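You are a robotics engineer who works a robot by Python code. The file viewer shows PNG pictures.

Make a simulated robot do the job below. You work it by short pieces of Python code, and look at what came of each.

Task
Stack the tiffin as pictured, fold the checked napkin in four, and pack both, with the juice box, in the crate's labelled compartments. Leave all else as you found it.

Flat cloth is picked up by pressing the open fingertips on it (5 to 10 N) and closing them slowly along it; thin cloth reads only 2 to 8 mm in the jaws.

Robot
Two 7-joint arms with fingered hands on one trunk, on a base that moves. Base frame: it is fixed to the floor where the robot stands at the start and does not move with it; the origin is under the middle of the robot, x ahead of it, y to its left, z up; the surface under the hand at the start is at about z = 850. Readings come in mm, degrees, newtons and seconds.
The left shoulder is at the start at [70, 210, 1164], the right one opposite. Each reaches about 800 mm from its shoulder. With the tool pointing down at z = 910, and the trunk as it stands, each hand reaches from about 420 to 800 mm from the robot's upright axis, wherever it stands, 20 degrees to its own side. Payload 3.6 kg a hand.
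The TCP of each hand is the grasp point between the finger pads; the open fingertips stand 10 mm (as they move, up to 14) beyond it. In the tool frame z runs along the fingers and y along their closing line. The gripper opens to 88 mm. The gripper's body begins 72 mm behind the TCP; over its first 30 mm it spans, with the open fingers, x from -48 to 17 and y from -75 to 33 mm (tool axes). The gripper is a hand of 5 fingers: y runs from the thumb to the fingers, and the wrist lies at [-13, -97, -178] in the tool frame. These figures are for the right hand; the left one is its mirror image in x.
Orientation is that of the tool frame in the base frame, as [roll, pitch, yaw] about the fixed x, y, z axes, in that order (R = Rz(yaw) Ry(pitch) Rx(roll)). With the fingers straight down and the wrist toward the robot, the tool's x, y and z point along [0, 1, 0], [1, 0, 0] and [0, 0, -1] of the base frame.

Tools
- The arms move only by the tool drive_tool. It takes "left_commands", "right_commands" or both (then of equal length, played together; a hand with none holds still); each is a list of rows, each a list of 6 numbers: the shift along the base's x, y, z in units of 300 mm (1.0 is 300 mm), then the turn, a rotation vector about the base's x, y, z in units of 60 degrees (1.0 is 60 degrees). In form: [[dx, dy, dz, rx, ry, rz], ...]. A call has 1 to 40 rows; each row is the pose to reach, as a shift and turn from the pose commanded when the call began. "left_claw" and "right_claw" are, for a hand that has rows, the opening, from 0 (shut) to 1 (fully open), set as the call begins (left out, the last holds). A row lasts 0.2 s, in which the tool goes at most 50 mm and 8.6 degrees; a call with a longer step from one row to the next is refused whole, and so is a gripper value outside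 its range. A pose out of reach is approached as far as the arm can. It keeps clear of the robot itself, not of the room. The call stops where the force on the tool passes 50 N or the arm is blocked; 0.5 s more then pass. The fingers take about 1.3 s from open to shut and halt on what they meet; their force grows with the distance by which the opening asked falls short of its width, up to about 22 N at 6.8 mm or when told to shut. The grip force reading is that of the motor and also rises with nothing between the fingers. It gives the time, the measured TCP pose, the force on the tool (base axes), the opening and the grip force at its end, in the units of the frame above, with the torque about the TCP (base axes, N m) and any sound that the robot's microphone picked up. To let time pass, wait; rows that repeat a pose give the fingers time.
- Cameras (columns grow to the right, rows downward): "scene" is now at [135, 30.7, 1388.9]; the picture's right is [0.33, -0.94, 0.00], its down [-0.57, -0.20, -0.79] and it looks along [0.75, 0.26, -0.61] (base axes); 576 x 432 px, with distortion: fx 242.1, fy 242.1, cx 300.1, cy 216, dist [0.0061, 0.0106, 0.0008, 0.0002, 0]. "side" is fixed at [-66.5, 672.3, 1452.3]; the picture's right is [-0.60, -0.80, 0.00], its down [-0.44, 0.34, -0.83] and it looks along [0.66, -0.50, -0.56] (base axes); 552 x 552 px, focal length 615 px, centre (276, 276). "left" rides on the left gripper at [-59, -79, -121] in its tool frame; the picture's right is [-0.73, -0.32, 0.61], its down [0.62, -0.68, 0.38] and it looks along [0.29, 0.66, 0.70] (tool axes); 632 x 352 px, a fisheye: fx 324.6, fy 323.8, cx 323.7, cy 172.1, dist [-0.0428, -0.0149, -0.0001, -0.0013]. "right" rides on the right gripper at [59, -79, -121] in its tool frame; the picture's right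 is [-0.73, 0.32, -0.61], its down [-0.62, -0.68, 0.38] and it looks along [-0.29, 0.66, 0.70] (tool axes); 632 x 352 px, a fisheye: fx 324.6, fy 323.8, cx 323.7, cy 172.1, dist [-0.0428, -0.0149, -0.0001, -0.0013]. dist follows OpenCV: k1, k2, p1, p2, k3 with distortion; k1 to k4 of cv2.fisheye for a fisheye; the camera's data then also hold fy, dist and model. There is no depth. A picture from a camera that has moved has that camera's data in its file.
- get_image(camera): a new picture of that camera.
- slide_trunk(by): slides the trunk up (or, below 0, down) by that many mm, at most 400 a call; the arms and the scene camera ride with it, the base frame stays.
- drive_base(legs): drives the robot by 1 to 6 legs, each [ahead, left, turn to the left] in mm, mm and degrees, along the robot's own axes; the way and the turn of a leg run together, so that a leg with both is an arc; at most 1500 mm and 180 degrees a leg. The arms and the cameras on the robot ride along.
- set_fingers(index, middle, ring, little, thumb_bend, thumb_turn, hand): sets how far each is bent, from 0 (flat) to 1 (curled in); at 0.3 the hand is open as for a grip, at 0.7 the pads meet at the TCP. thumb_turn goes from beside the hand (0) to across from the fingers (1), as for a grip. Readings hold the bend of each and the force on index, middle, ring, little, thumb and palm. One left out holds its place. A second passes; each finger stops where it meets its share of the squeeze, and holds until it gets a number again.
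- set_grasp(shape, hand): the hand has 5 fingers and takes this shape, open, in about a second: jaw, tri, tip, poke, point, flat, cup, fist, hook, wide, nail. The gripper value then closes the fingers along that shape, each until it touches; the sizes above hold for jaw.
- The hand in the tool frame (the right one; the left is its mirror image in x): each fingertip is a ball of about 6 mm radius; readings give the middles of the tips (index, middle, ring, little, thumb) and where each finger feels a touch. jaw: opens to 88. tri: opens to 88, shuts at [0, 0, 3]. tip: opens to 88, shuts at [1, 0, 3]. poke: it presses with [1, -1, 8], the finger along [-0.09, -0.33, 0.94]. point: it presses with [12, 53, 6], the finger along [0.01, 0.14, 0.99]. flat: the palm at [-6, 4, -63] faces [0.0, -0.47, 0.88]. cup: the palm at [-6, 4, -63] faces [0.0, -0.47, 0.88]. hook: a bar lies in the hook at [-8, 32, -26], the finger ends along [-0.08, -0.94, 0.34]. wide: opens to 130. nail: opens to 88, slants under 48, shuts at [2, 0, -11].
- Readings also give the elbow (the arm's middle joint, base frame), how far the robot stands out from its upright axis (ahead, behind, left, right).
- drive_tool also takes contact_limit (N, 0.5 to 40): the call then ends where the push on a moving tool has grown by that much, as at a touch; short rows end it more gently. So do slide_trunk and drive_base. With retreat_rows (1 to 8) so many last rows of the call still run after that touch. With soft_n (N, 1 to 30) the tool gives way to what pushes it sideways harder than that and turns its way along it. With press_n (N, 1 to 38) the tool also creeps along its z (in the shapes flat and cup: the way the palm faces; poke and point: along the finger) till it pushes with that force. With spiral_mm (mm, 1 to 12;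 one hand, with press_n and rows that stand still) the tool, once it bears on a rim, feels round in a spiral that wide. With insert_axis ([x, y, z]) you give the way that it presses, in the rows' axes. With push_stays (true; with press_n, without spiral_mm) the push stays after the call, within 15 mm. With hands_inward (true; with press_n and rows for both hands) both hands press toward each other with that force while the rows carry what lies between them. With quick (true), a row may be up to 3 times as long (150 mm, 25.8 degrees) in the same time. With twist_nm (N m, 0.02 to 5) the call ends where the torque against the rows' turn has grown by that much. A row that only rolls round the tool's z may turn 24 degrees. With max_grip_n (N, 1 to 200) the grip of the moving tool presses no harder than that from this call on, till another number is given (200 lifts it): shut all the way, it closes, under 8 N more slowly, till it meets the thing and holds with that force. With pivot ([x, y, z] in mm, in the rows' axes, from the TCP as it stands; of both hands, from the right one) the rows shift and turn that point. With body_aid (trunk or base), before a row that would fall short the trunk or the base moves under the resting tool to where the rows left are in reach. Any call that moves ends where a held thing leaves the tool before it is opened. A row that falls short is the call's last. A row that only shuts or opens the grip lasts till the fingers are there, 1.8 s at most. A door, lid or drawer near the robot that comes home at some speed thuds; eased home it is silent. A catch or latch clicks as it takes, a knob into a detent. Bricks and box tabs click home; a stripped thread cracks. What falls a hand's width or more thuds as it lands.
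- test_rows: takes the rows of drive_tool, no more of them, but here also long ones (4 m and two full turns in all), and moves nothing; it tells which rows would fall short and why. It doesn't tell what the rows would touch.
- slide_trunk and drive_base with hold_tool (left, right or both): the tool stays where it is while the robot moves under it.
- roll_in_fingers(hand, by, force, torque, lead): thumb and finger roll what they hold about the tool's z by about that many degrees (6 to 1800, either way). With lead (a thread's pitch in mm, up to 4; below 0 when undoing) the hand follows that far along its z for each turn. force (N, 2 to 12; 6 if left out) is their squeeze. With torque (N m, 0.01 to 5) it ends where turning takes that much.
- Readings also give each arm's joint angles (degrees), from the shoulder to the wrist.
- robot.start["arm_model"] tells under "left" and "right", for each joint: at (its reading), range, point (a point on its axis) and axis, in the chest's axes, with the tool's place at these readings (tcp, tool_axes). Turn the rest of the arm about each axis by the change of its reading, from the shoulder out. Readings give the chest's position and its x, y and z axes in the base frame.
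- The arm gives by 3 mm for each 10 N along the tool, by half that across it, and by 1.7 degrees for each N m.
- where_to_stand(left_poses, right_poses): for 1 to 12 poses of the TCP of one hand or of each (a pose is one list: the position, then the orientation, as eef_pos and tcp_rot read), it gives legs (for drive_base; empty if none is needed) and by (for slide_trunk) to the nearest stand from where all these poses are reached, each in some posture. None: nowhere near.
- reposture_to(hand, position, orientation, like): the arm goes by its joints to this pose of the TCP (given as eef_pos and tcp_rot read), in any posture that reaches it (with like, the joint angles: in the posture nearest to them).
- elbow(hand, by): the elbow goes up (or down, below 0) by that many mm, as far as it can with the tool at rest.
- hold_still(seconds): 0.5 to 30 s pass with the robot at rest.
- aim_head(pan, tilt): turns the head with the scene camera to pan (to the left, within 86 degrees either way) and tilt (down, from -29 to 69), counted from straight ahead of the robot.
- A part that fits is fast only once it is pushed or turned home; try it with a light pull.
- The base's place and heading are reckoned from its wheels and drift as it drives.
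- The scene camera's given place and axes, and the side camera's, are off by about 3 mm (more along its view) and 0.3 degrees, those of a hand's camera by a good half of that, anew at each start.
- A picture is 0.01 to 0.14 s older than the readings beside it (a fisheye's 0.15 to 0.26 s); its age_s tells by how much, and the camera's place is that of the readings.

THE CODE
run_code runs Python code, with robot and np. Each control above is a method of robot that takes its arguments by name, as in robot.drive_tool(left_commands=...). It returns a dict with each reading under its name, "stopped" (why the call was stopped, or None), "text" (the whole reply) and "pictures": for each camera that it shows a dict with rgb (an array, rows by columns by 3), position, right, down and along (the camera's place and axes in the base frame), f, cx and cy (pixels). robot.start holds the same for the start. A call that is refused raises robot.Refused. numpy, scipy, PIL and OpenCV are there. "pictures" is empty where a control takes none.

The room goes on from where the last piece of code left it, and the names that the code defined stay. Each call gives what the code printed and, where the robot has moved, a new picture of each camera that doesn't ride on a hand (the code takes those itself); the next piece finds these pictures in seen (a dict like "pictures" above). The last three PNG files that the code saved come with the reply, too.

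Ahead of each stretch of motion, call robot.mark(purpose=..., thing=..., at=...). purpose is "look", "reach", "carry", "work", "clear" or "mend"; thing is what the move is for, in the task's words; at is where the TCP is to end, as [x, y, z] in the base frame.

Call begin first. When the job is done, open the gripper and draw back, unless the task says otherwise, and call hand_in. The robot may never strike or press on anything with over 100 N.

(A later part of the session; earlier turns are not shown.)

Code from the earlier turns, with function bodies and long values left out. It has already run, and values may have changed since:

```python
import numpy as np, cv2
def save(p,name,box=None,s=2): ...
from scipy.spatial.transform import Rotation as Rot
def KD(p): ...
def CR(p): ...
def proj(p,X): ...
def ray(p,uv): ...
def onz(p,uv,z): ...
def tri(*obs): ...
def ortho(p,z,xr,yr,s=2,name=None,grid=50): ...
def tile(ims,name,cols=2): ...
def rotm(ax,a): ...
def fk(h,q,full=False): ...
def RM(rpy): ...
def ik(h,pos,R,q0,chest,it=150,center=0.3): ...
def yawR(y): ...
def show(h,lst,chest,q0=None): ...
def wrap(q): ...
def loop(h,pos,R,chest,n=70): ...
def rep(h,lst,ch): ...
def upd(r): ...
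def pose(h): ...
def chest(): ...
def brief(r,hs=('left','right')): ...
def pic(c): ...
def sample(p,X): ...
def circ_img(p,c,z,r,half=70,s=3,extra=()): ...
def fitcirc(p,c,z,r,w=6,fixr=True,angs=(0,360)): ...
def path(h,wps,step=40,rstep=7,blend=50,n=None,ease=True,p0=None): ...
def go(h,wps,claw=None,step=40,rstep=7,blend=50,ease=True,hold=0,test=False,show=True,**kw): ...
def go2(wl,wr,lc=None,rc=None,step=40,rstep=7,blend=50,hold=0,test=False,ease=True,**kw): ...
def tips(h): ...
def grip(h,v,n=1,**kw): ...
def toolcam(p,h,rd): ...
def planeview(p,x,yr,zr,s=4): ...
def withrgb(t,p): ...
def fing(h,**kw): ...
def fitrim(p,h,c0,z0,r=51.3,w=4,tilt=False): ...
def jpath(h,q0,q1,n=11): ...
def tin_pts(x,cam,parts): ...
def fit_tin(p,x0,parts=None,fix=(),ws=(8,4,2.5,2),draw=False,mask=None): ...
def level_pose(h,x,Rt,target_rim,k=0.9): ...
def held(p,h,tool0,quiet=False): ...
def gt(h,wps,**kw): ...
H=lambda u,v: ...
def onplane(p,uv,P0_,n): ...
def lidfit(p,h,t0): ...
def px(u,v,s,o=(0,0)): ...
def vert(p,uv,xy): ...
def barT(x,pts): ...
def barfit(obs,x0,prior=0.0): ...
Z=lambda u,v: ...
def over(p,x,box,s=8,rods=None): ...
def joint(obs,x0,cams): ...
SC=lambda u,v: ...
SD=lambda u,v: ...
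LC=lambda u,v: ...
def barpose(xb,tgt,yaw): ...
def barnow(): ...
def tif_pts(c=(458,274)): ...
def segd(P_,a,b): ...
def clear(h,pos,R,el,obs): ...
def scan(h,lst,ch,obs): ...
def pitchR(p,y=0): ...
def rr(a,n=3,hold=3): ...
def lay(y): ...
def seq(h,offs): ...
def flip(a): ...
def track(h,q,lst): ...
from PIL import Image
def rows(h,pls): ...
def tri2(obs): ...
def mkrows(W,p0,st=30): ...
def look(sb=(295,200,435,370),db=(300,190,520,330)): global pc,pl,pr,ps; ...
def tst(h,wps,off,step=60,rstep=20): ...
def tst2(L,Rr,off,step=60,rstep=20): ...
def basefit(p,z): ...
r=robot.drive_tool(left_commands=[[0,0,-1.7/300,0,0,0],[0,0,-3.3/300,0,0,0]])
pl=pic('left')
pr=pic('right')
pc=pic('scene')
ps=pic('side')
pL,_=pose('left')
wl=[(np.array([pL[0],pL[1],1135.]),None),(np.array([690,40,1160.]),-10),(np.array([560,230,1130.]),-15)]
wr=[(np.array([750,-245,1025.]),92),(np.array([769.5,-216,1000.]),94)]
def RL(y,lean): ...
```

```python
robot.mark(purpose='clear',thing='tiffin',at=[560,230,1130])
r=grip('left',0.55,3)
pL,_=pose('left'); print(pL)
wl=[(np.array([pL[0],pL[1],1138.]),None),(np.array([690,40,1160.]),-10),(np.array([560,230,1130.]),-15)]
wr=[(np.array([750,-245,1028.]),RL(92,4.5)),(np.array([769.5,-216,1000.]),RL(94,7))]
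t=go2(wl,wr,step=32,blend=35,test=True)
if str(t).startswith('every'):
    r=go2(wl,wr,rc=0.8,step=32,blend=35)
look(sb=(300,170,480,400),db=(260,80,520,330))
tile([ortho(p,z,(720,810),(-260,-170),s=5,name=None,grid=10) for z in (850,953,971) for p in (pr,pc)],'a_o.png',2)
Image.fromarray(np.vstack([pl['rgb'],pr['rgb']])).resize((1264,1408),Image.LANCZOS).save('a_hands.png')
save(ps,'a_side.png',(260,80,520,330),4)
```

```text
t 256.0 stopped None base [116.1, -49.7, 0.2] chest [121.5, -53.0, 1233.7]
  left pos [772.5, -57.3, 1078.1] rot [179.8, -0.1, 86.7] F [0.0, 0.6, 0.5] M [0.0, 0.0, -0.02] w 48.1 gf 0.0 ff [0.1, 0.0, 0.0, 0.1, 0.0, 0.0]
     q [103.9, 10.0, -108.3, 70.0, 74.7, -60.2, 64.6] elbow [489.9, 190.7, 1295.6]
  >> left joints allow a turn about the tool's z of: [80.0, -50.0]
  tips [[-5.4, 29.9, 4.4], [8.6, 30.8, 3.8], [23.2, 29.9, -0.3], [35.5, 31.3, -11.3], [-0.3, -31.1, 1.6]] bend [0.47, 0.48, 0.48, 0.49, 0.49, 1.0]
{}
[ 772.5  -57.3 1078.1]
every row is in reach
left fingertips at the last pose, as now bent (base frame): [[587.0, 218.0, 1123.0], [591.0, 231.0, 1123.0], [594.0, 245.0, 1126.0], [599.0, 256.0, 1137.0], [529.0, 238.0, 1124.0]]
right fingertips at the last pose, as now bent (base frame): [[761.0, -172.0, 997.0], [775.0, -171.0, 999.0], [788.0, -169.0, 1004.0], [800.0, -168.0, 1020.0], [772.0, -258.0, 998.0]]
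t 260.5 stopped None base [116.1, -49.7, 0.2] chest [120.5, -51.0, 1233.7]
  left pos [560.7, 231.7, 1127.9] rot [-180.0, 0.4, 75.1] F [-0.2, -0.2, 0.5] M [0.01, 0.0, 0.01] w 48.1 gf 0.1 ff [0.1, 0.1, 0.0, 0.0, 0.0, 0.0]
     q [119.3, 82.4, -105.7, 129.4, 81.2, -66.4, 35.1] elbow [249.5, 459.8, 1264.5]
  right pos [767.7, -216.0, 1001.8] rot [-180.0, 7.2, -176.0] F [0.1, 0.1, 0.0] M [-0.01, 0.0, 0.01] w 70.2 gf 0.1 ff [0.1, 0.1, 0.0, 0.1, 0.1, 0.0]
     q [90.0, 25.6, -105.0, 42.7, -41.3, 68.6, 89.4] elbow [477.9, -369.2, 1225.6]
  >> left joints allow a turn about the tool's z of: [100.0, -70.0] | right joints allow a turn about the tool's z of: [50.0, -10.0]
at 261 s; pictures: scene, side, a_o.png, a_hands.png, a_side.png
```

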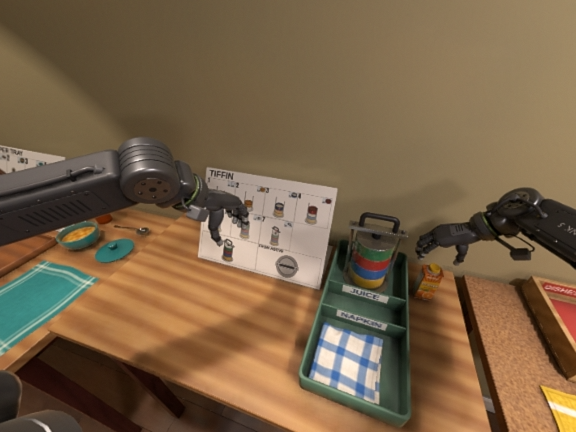

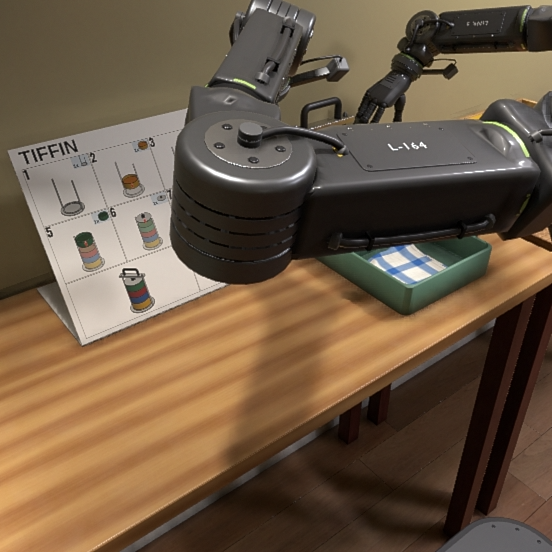

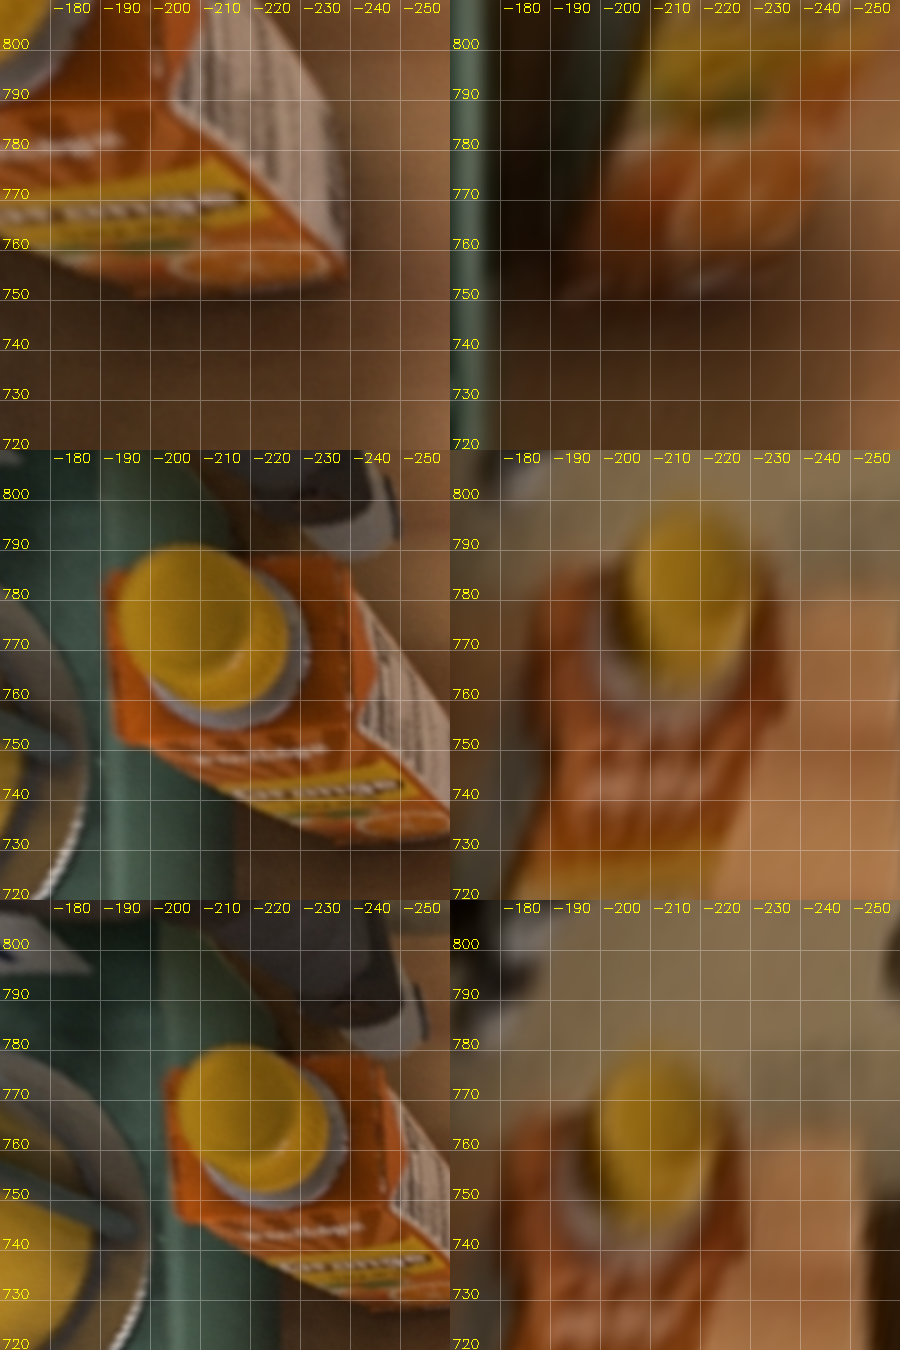

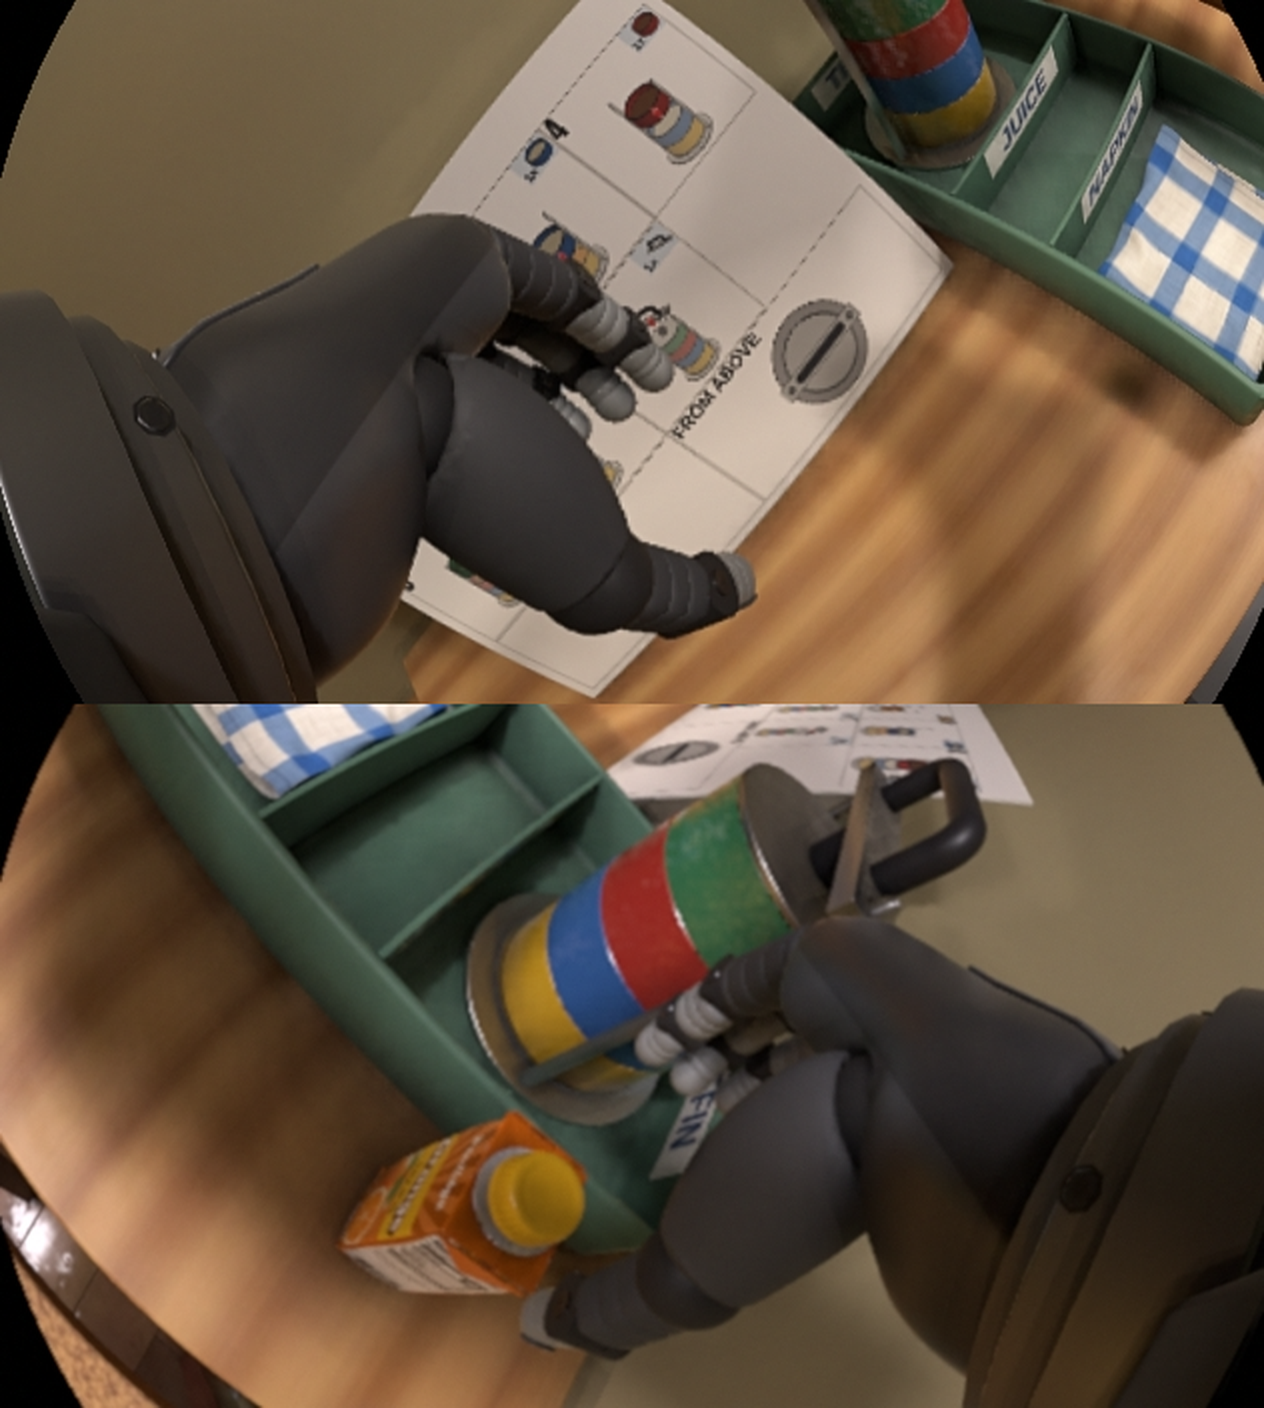

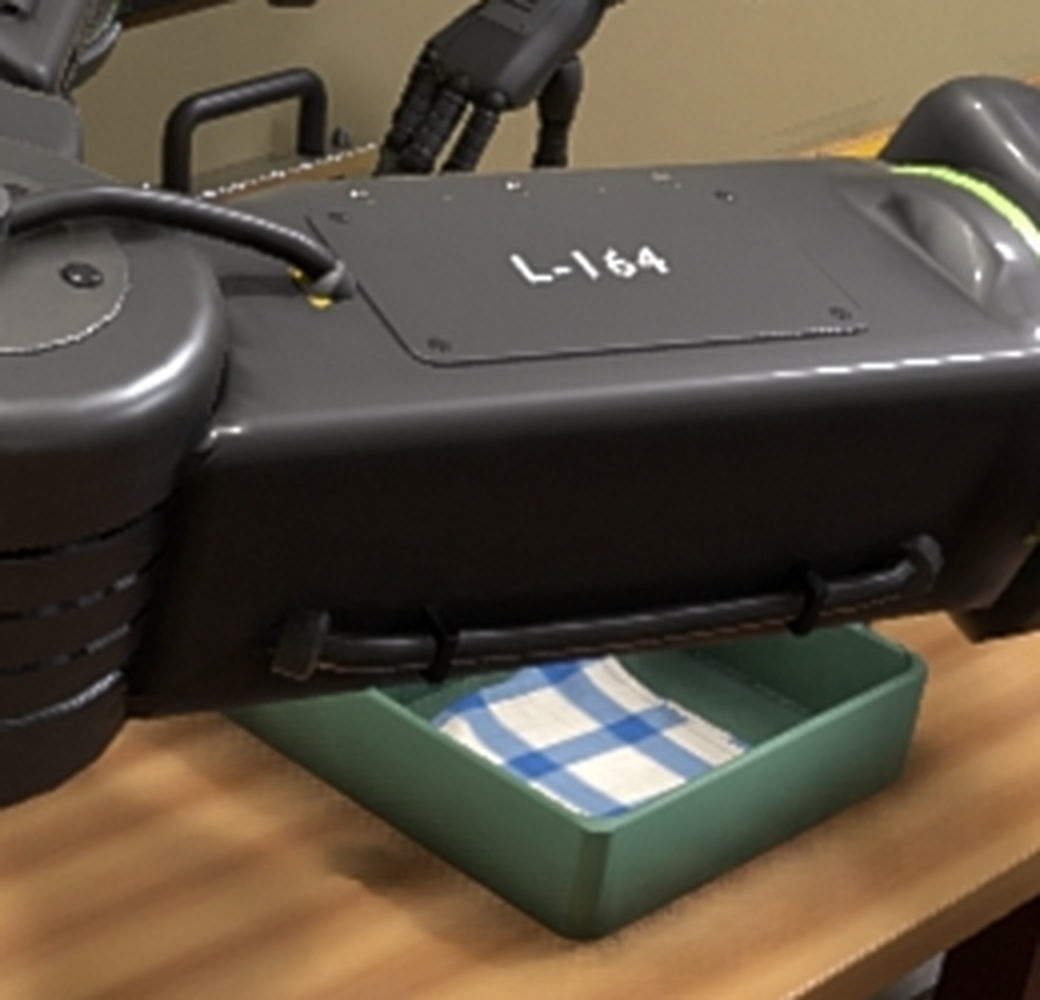

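```python
robot.mark(purpose='reach',thing='juice box',at=[768,-216.5,932])
r=gt('right',[(np.array([768,-216.5,932.]),RL(94,7))],step=16)
if r['stopped'] is None:
    r=grip('right',0,1,max_grip_n=11)
pr=pic('right'); save(pr,'a_r.png',(150,100,450,352),4)
```

```text
t 262.4 stopped None base [116.1, -49.7, 0.2] chest [120.5, -50.8, 1233.7]
  right pos [768.7, -216.0, 932.2] rot [179.9, 7.1, -176.0] F [0.0, 0.1, 0.1] M [-0.01, -0.02, -0.02] w 70.2 gf 0.0 ff [0.0, 0.0, 0.1, 0.1, 0.0, 0.1]
     q [81.6, 20.9, -103.6, 32.9, -40.8, 67.2, 82.1] elbow [482.8, -343.3, 1186.4]
  >> right joints allow a turn about the tool's z of: [50.0, 0.0]
t 264.4 stopped None base [116.1, -49.7, 0.2] chest [120.5, -50.7, 1233.7]
  right pos [768.8, -215.9, 932.2] rot [-180.0, 7.1, -176.1] F [-0.6, -0.1, 0.5] M [0.01, 0.0, 0.0] w 40.0 gf 10.8 ff [4.0, 3.0, 0.0, 0.0, 6.7, 0.1]
     q [81.6, 20.9, -103.6, 32.9, -40.8, 67.2, 82.1] elbow [482.8, -343.3, 1186.4]
  >> right joints allow a turn about the tool's z of: [50.0, 0.0]
  tips [[5.3, 23.0, 2.6], [-8.9, 22.2, 3.6], [-23.0, 16.9, 0.2], [-35.0, 18.8, -9.4], [-0.1, -31.6, 1.4]] bend [0.54, 0.54, 0.61, 0.61, 0.5, 1.0]
{'right_touch': [[4.4, 18.7, 2.4], [-9.4, 19.4, 2.5], None, None, [0.4, -26.7, 1.8]]}
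at 264 s; pictures: scene, side, a_r.png
```

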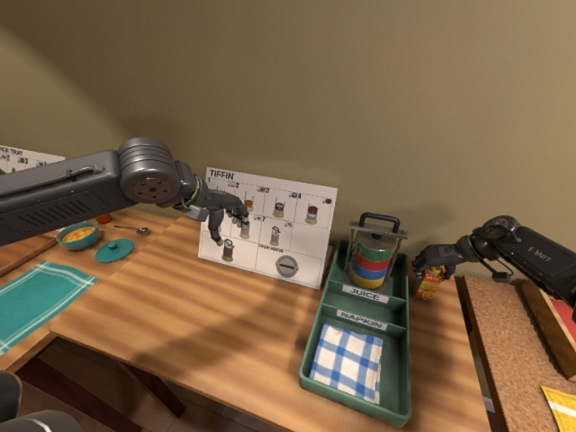

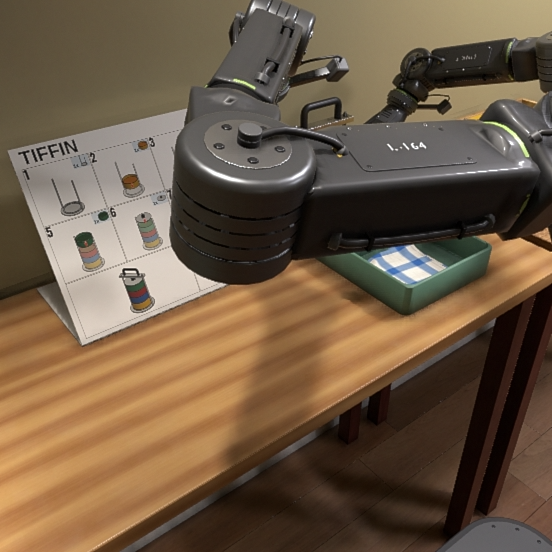

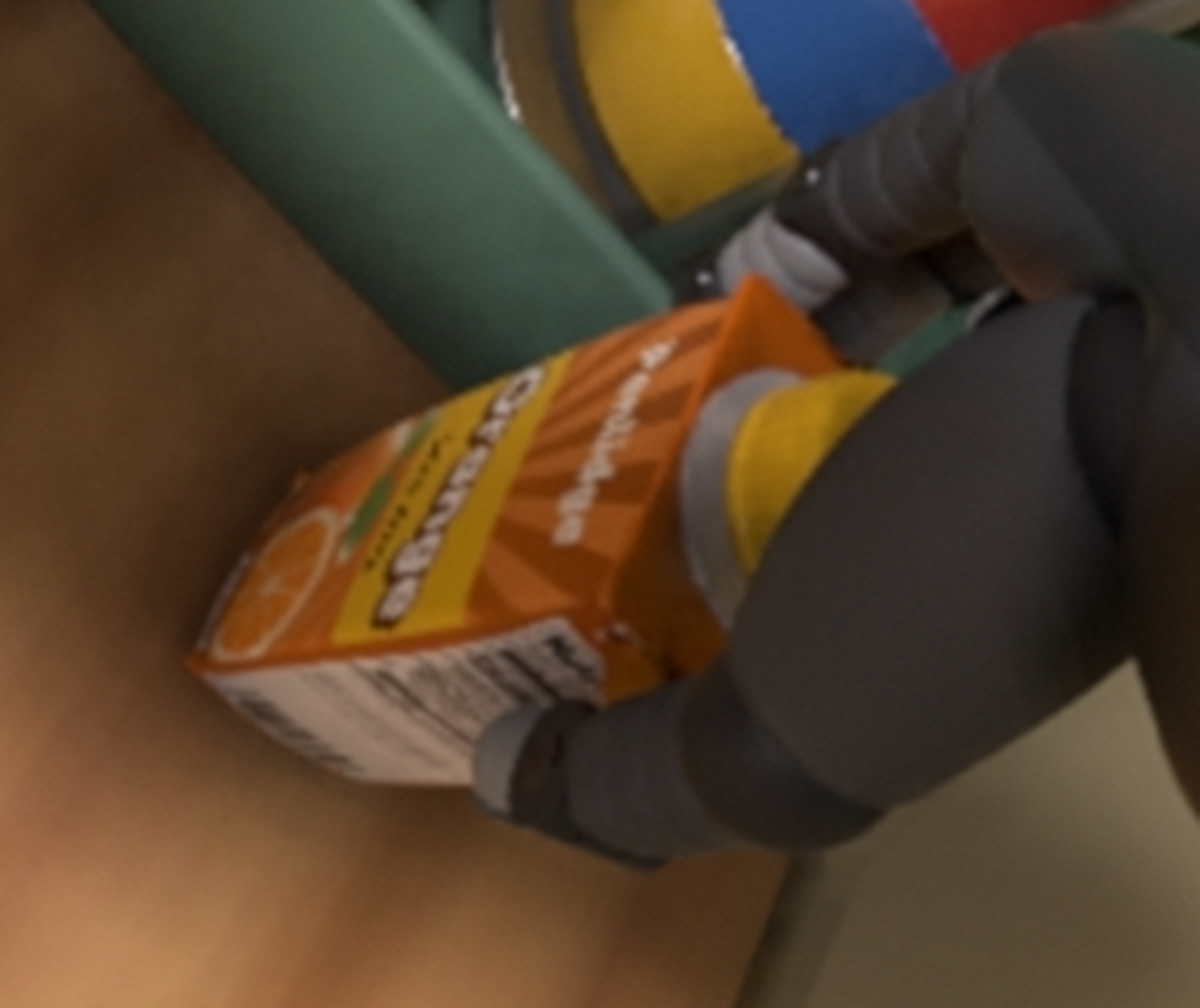

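```python
robot.mark(purpose='carry',thing='juice box',at=[643,-56,936])
r=gt('right',[(np.array([767,-216,1005.]),RL(94,7)),(np.array([650,-205,1018.]),RL(91,7)),(np.array([643,-56,1014.]),RL(90,7))],step=26,blend=45)
pr=pic('right'); pc=pic('scene'); pl=pic('left')
zb=pose('right')[0][2]-932.2+850
tile([ortho(p,z,(590,700),(-120,0),s=5,name=None,grid=10) for z in (zb,911) for p in (pr,pc)],'a_o.png',2)
Image.fromarray(np.vstack([pl['rgb'],pr['rgb']])).resize((1264,1408),Image.LANCZOS).save('a_hands.png')
print(zb)
```

```text
t 268.2 stopped None base [116.1, -49.7, 0.2] chest [120.7, -49.9, 1235.9]
  right pos [643.0, -53.4, 1014.2] rot [179.9, 6.6, -179.5] F [-0.6, 0.8, -2.4] M [0.02, -0.06, 0.01] w 37.6 gf 11.2 ff [5.8, 4.6, 0.0, 0.0, 10.6, 0.0]
     q [102.6, 27.0, -115.5, 91.3, -56.8, 36.9, 133.7] elbow [470.4, -376.9, 1284.3]
  >> right joints allow a turn about the tool's z of: [20.0, -60.0]
932.0
at 268 s; pictures: scene, side, a_o.png, a_hands.png
```

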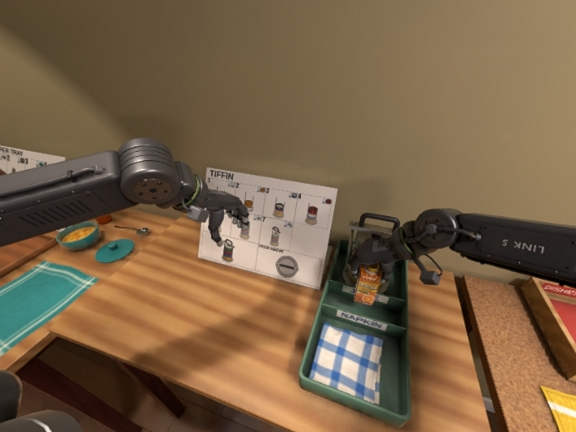

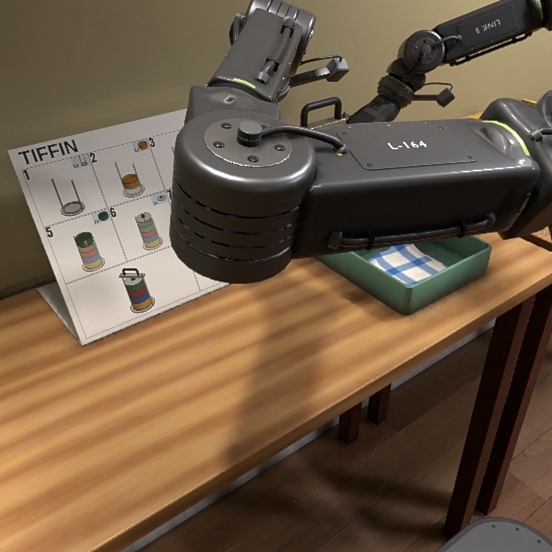

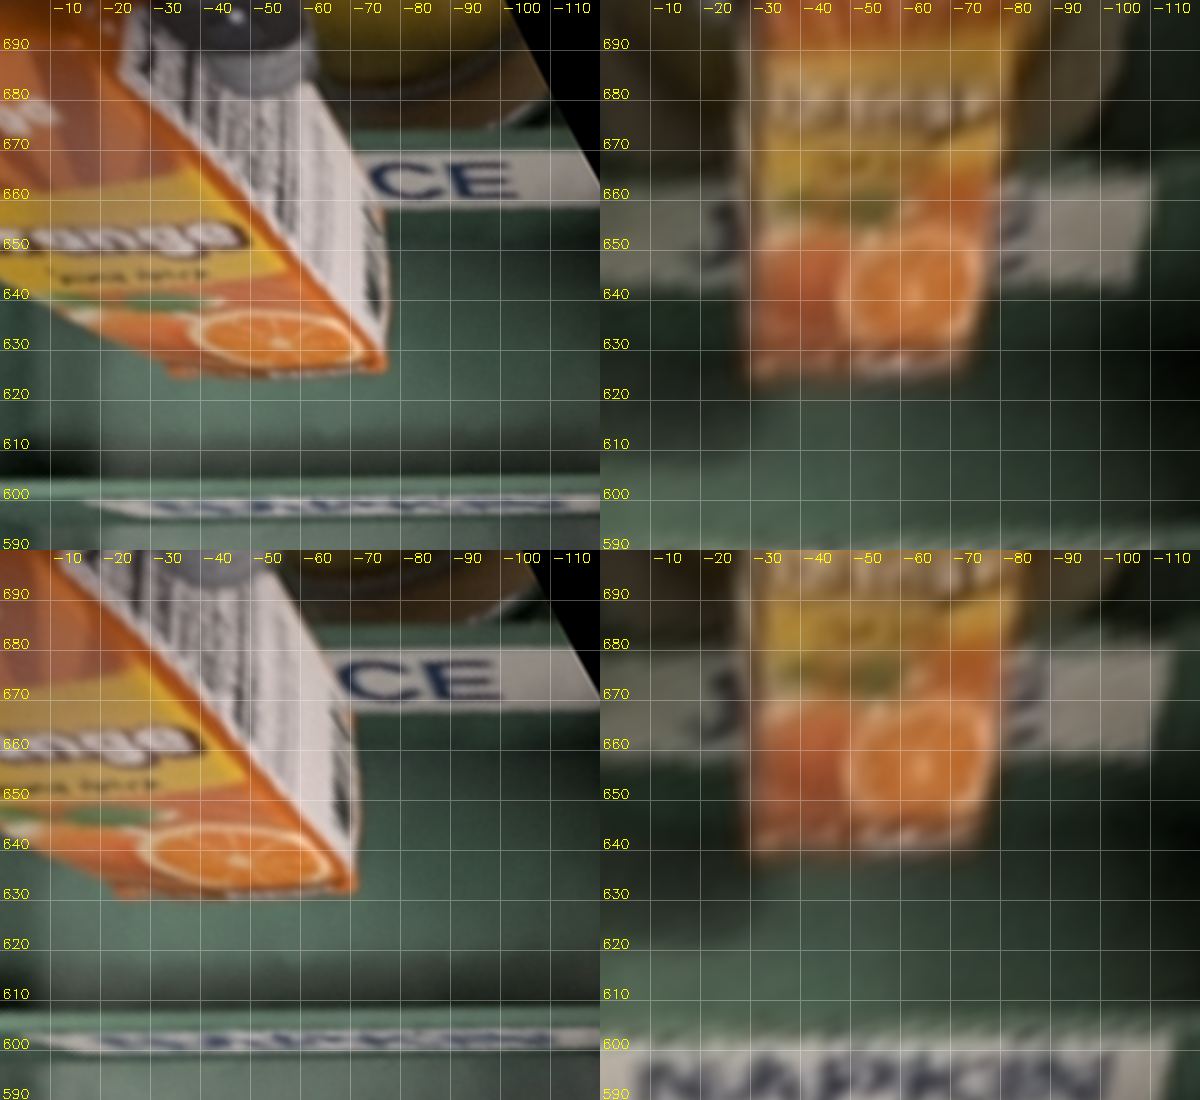

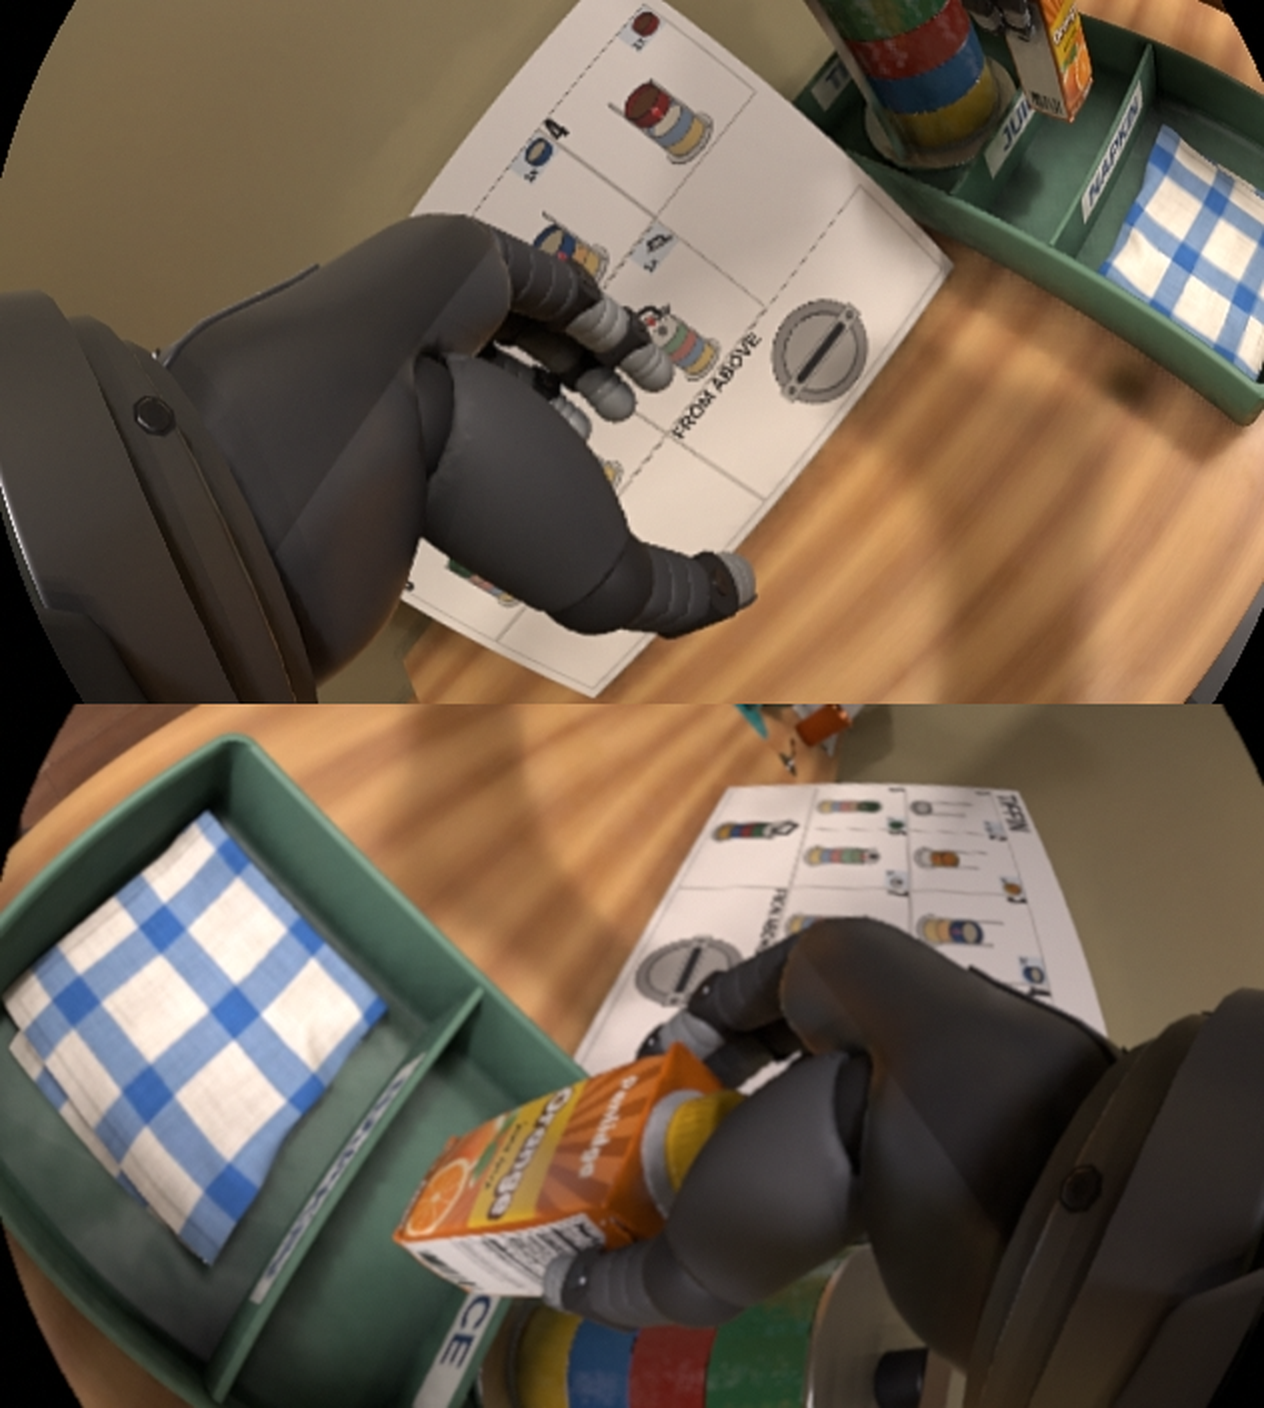

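```python
r=gt('right',[(np.array([644,-55,944.]),None)],step=16)
if r['stopped'] is None:
    p0,_=pose('right')
    r=go('right',[(np.array([p0[0],p0[1],930.]),None)],step=2.5,ease=False,contact_limit=2.5)
pr=pic('right'); pl=pic('left')
Image.fromarray(np.vstack([pl['rgb'],pr['rgb']])).resize((1264,1408),Image.LANCZOS).save('a_hands.png')
```

```text
t 270.1 stopped None base [116.1, -49.7, 0.2] chest [120.8, -49.7, 1235.9]
  right pos [643.4, -57.2, 942.9] rot [179.9, 6.6, -179.5] F [-0.4, 0.1, -2.6] M [0.01, 0.01, -0.01] w 35.7 gf 11.4 ff [5.8, 4.3, 0.1, 0.1, 10.1, 0.0]
     q [94.6, 25.6, -117.7, 87.9, -59.2, 31.5, 129.7] elbow [477.2, -368.5, 1246.5]
  >> right joints allow a turn about the tool's z of: [20.0, -70.0]
t 271.5 stopped stopped in row 4 (right hand): the force on the tool changed by as much as was asked; the commanded pose now lies on the row's line, as far along as the tool got base [116.1, -49.7, 0.2] chest [120.9, -49.7, 1235.9]
  right pos [643.6, -55.9, 938.7] rot [179.9, 6.6, -179.5] F [0.0, 0.1, -2.1] M [0.04, 0.05, -0.01] w 36.0 gf 11.2 ff [6.0, 4.6, 0.0, 0.0, 10.3, 0.0]
     q [94.2, 25.4, -117.7, 87.5, -59.3, 31.3, 129.5] elbow [478.2, -370.6, 1243.3]
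  >> right joints allow a turn about the tool's z of: [10.0, -70.0] | stopped in row 4 (right hand): the force on the tool changed by as much as was asked; the commanded pose now lies on the row's line, as far along as the tool got
at 271 s; pictures: scene, side, a_hands.png
```

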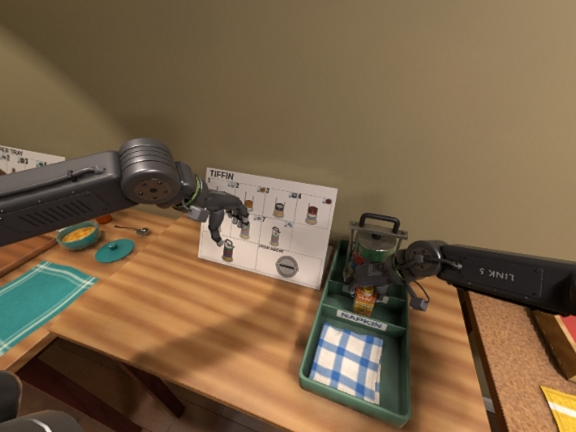

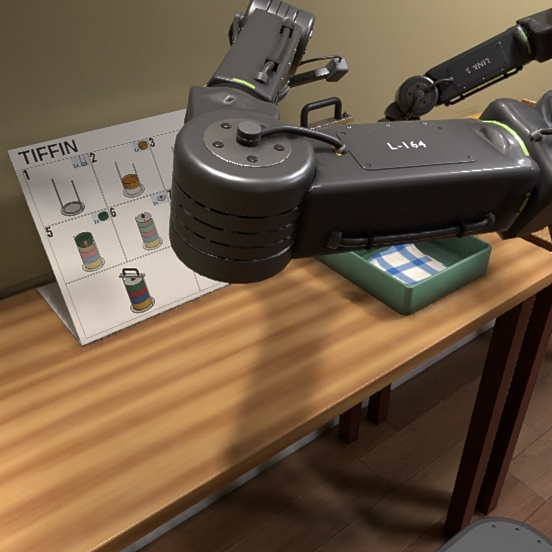

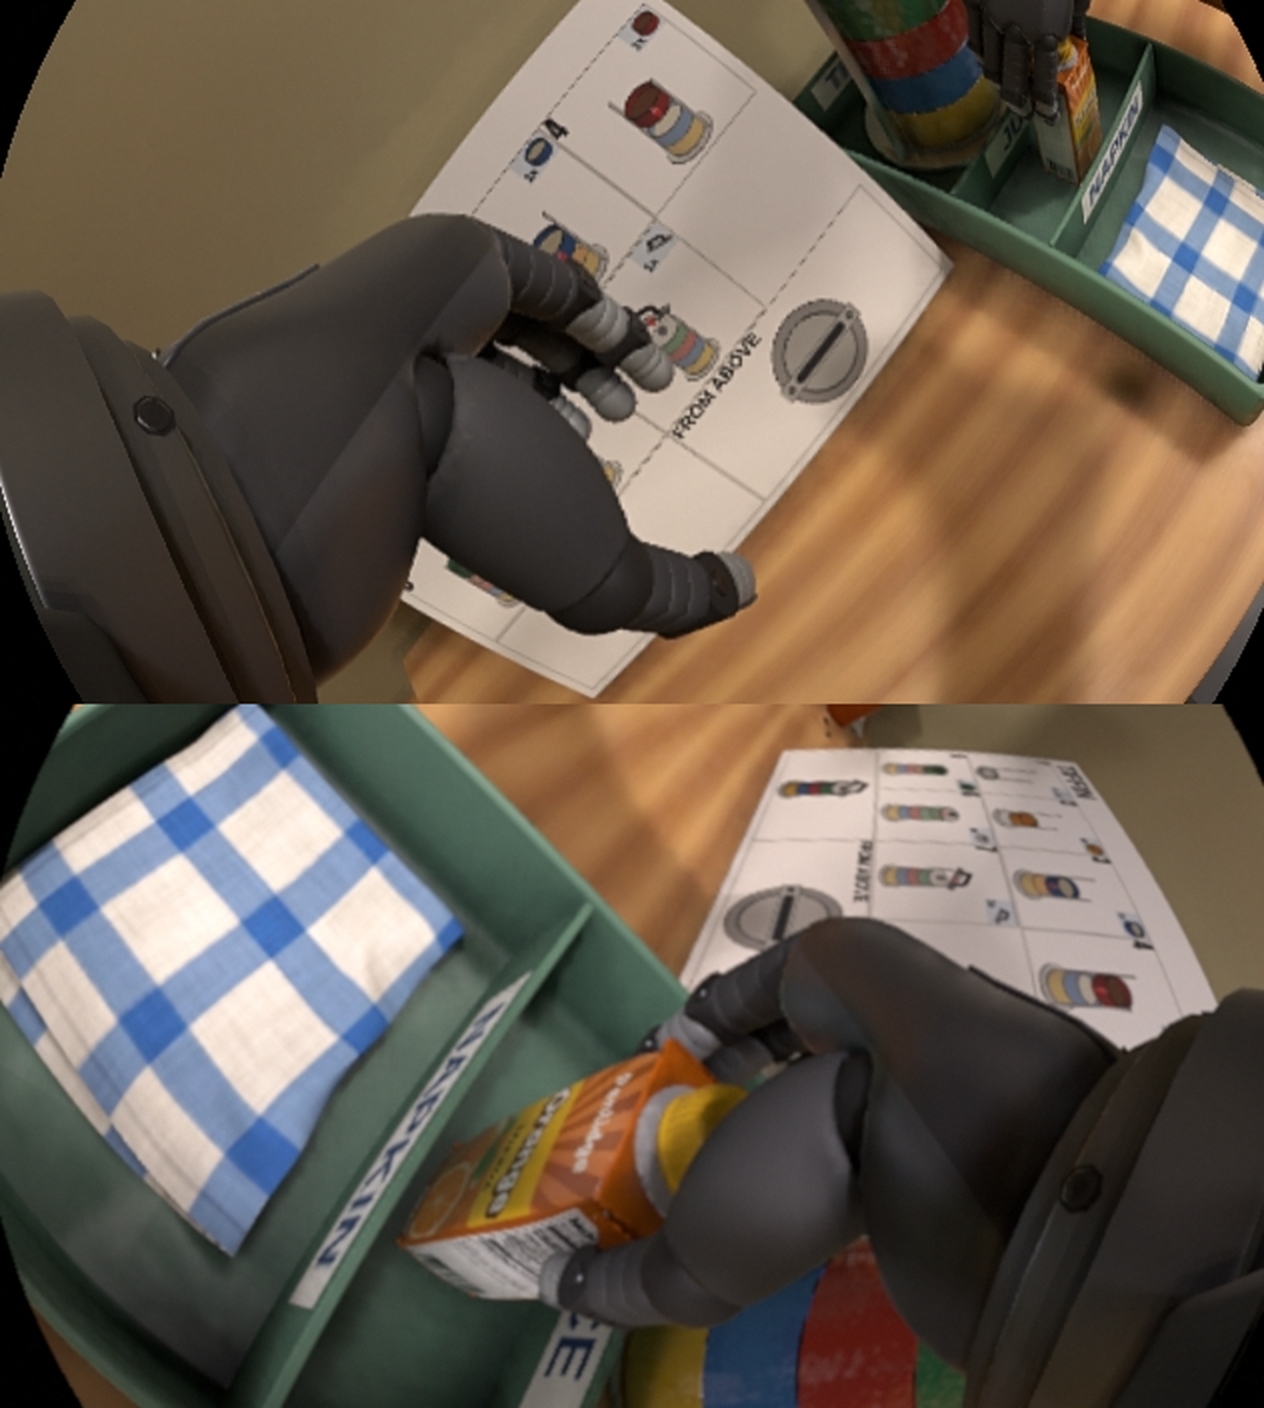

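```python
r=robot.drive_tool(right_commands=[[0,0,-2/300,0,0,0]]); upd(r); brief(r,('right',))
Fz=r['right_force'][2] if 'right_force' in r else None
print([k for k in r if 'force' in k],Fz)
```

```text
t 272.2 stopped None base [116.1, -49.7, 0.2] chest [120.2, -49.8, 1236.0]
  right pos [643.8, -57.1, 938.4] rot [180.0, 6.7, -179.5] F [1.1, -1.2, 2.6] M [0.0, 0.0, 0.05] w 36.0 gf 11.2 ff [6.0, 4.4, 0.0, 0.0, 10.7, 0.1]
     q [93.9, 25.3, -117.6, 87.2, -59.2, 31.3, 129.3] elbow [479.9, -366.1, 1240.8]
  >> right joints allow a turn about the tool's z of: [10.0, -70.0]
['left_contact_force', 'left_grip_force', 'left_finger forces', 'right_contact_force', 'right_grip_force', 'right_finger forces'] None
at 272 s; pictures: scene, side
```

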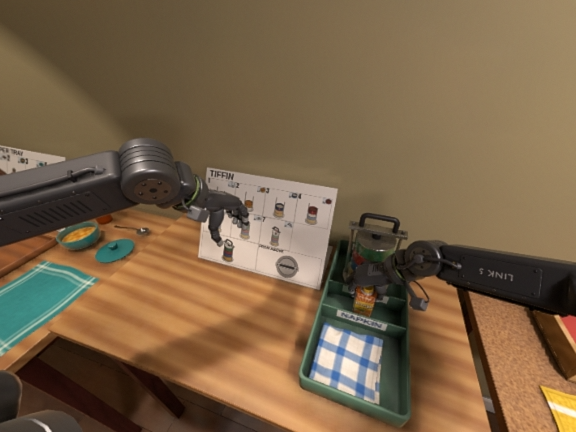

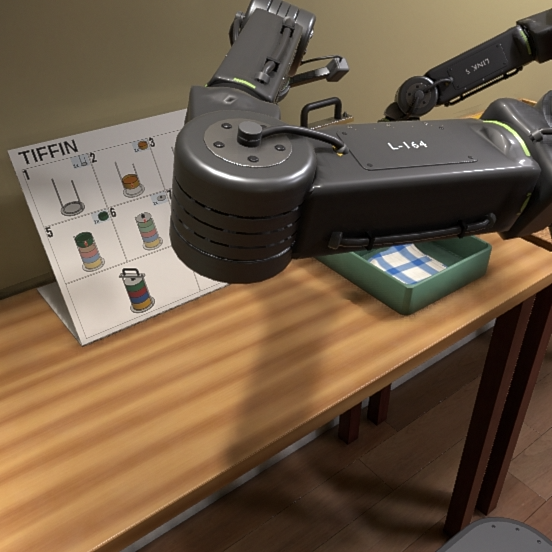

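```python
robot.mark(purpose='clear',thing='juice box',at=[570,-300,1080])
r=grip('right',0.88,3,max_grip_n=200)
p0,R0=pose('right')
r=gt('right',[(np.array([p0[0]-2,p0[1],1025.]),None),(np.array([600,-200,1065.]),RL(88,7)),(np.array([570,-300,1080.]),RL(82,7))],step=32,blend=35)
look(sb=(290,190,430,432),db=(260,80,520,330))
tile([ortho(pc,860,(420,620),(-175,55),s=4,name=None,grid=50)],'a_o.png',1)
Image.fromarray(np.vstack([pl['rgb'],pr['rgb']])).resize((1264,1408),Image.LANCZOS).save('a_hands.png')
save(pc,'a_scene.png',(290,190,430,432),5)
```

```text
t 274.8 stopped None base [116.1, -49.7, 0.2] chest [120.4, -49.7, 1235.9]
  right pos [643.8, -56.9, 938.7] rot [180.0, 6.7, -179.5] F [-0.2, -0.6, 0.2] M [0.01, 0.02, 0.01] w 76.2 gf 0.0 ff [0.0, 0.0, 0.0, 0.1, 0.0, 0.1]
     q [94.0, 25.3, -117.6, 87.2, -59.2, 31.4, 129.3] elbow [479.9, -366.1, 1240.8]
  >> right joints allow a turn about the tool's z of: [10.0, -70.0]
  tips [[5.1, 45.4, 3.2], [-8.9, 43.3, 2.1], [-22.6, 44.9, -0.1], [-37.0, 43.6, -13.6], [-0.2, -44.9, 1.9]] bend [0.35, 0.35, 0.35, 0.35, 0.35, 0.98]
{}
t 278.4 stopped None base [116.1, -49.7, 0.2] chest [119.5, -52.6, 1235.4]
  right pos [568.2, -298.3, 1077.0] rot [179.9, 6.9, 171.8] F [0.7, 0.1, 0.1] M [0.02, -0.01, 0.02] w 76.2 gf 0.1 ff [0.0, 0.1, 0.0, 0.0, 0.0, 0.0]
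     q [116.8, 73.5, -117.5, 112.9, -58.8, 55.9, 124.9] elbow [297.1, -547.0, 1275.8]
  >> right joints allow a turn about the tool's z of: [30.0, -70.0]
at 278 s; pictures: scene, side, a_o.png, a_hands.png, a_scene.png
```

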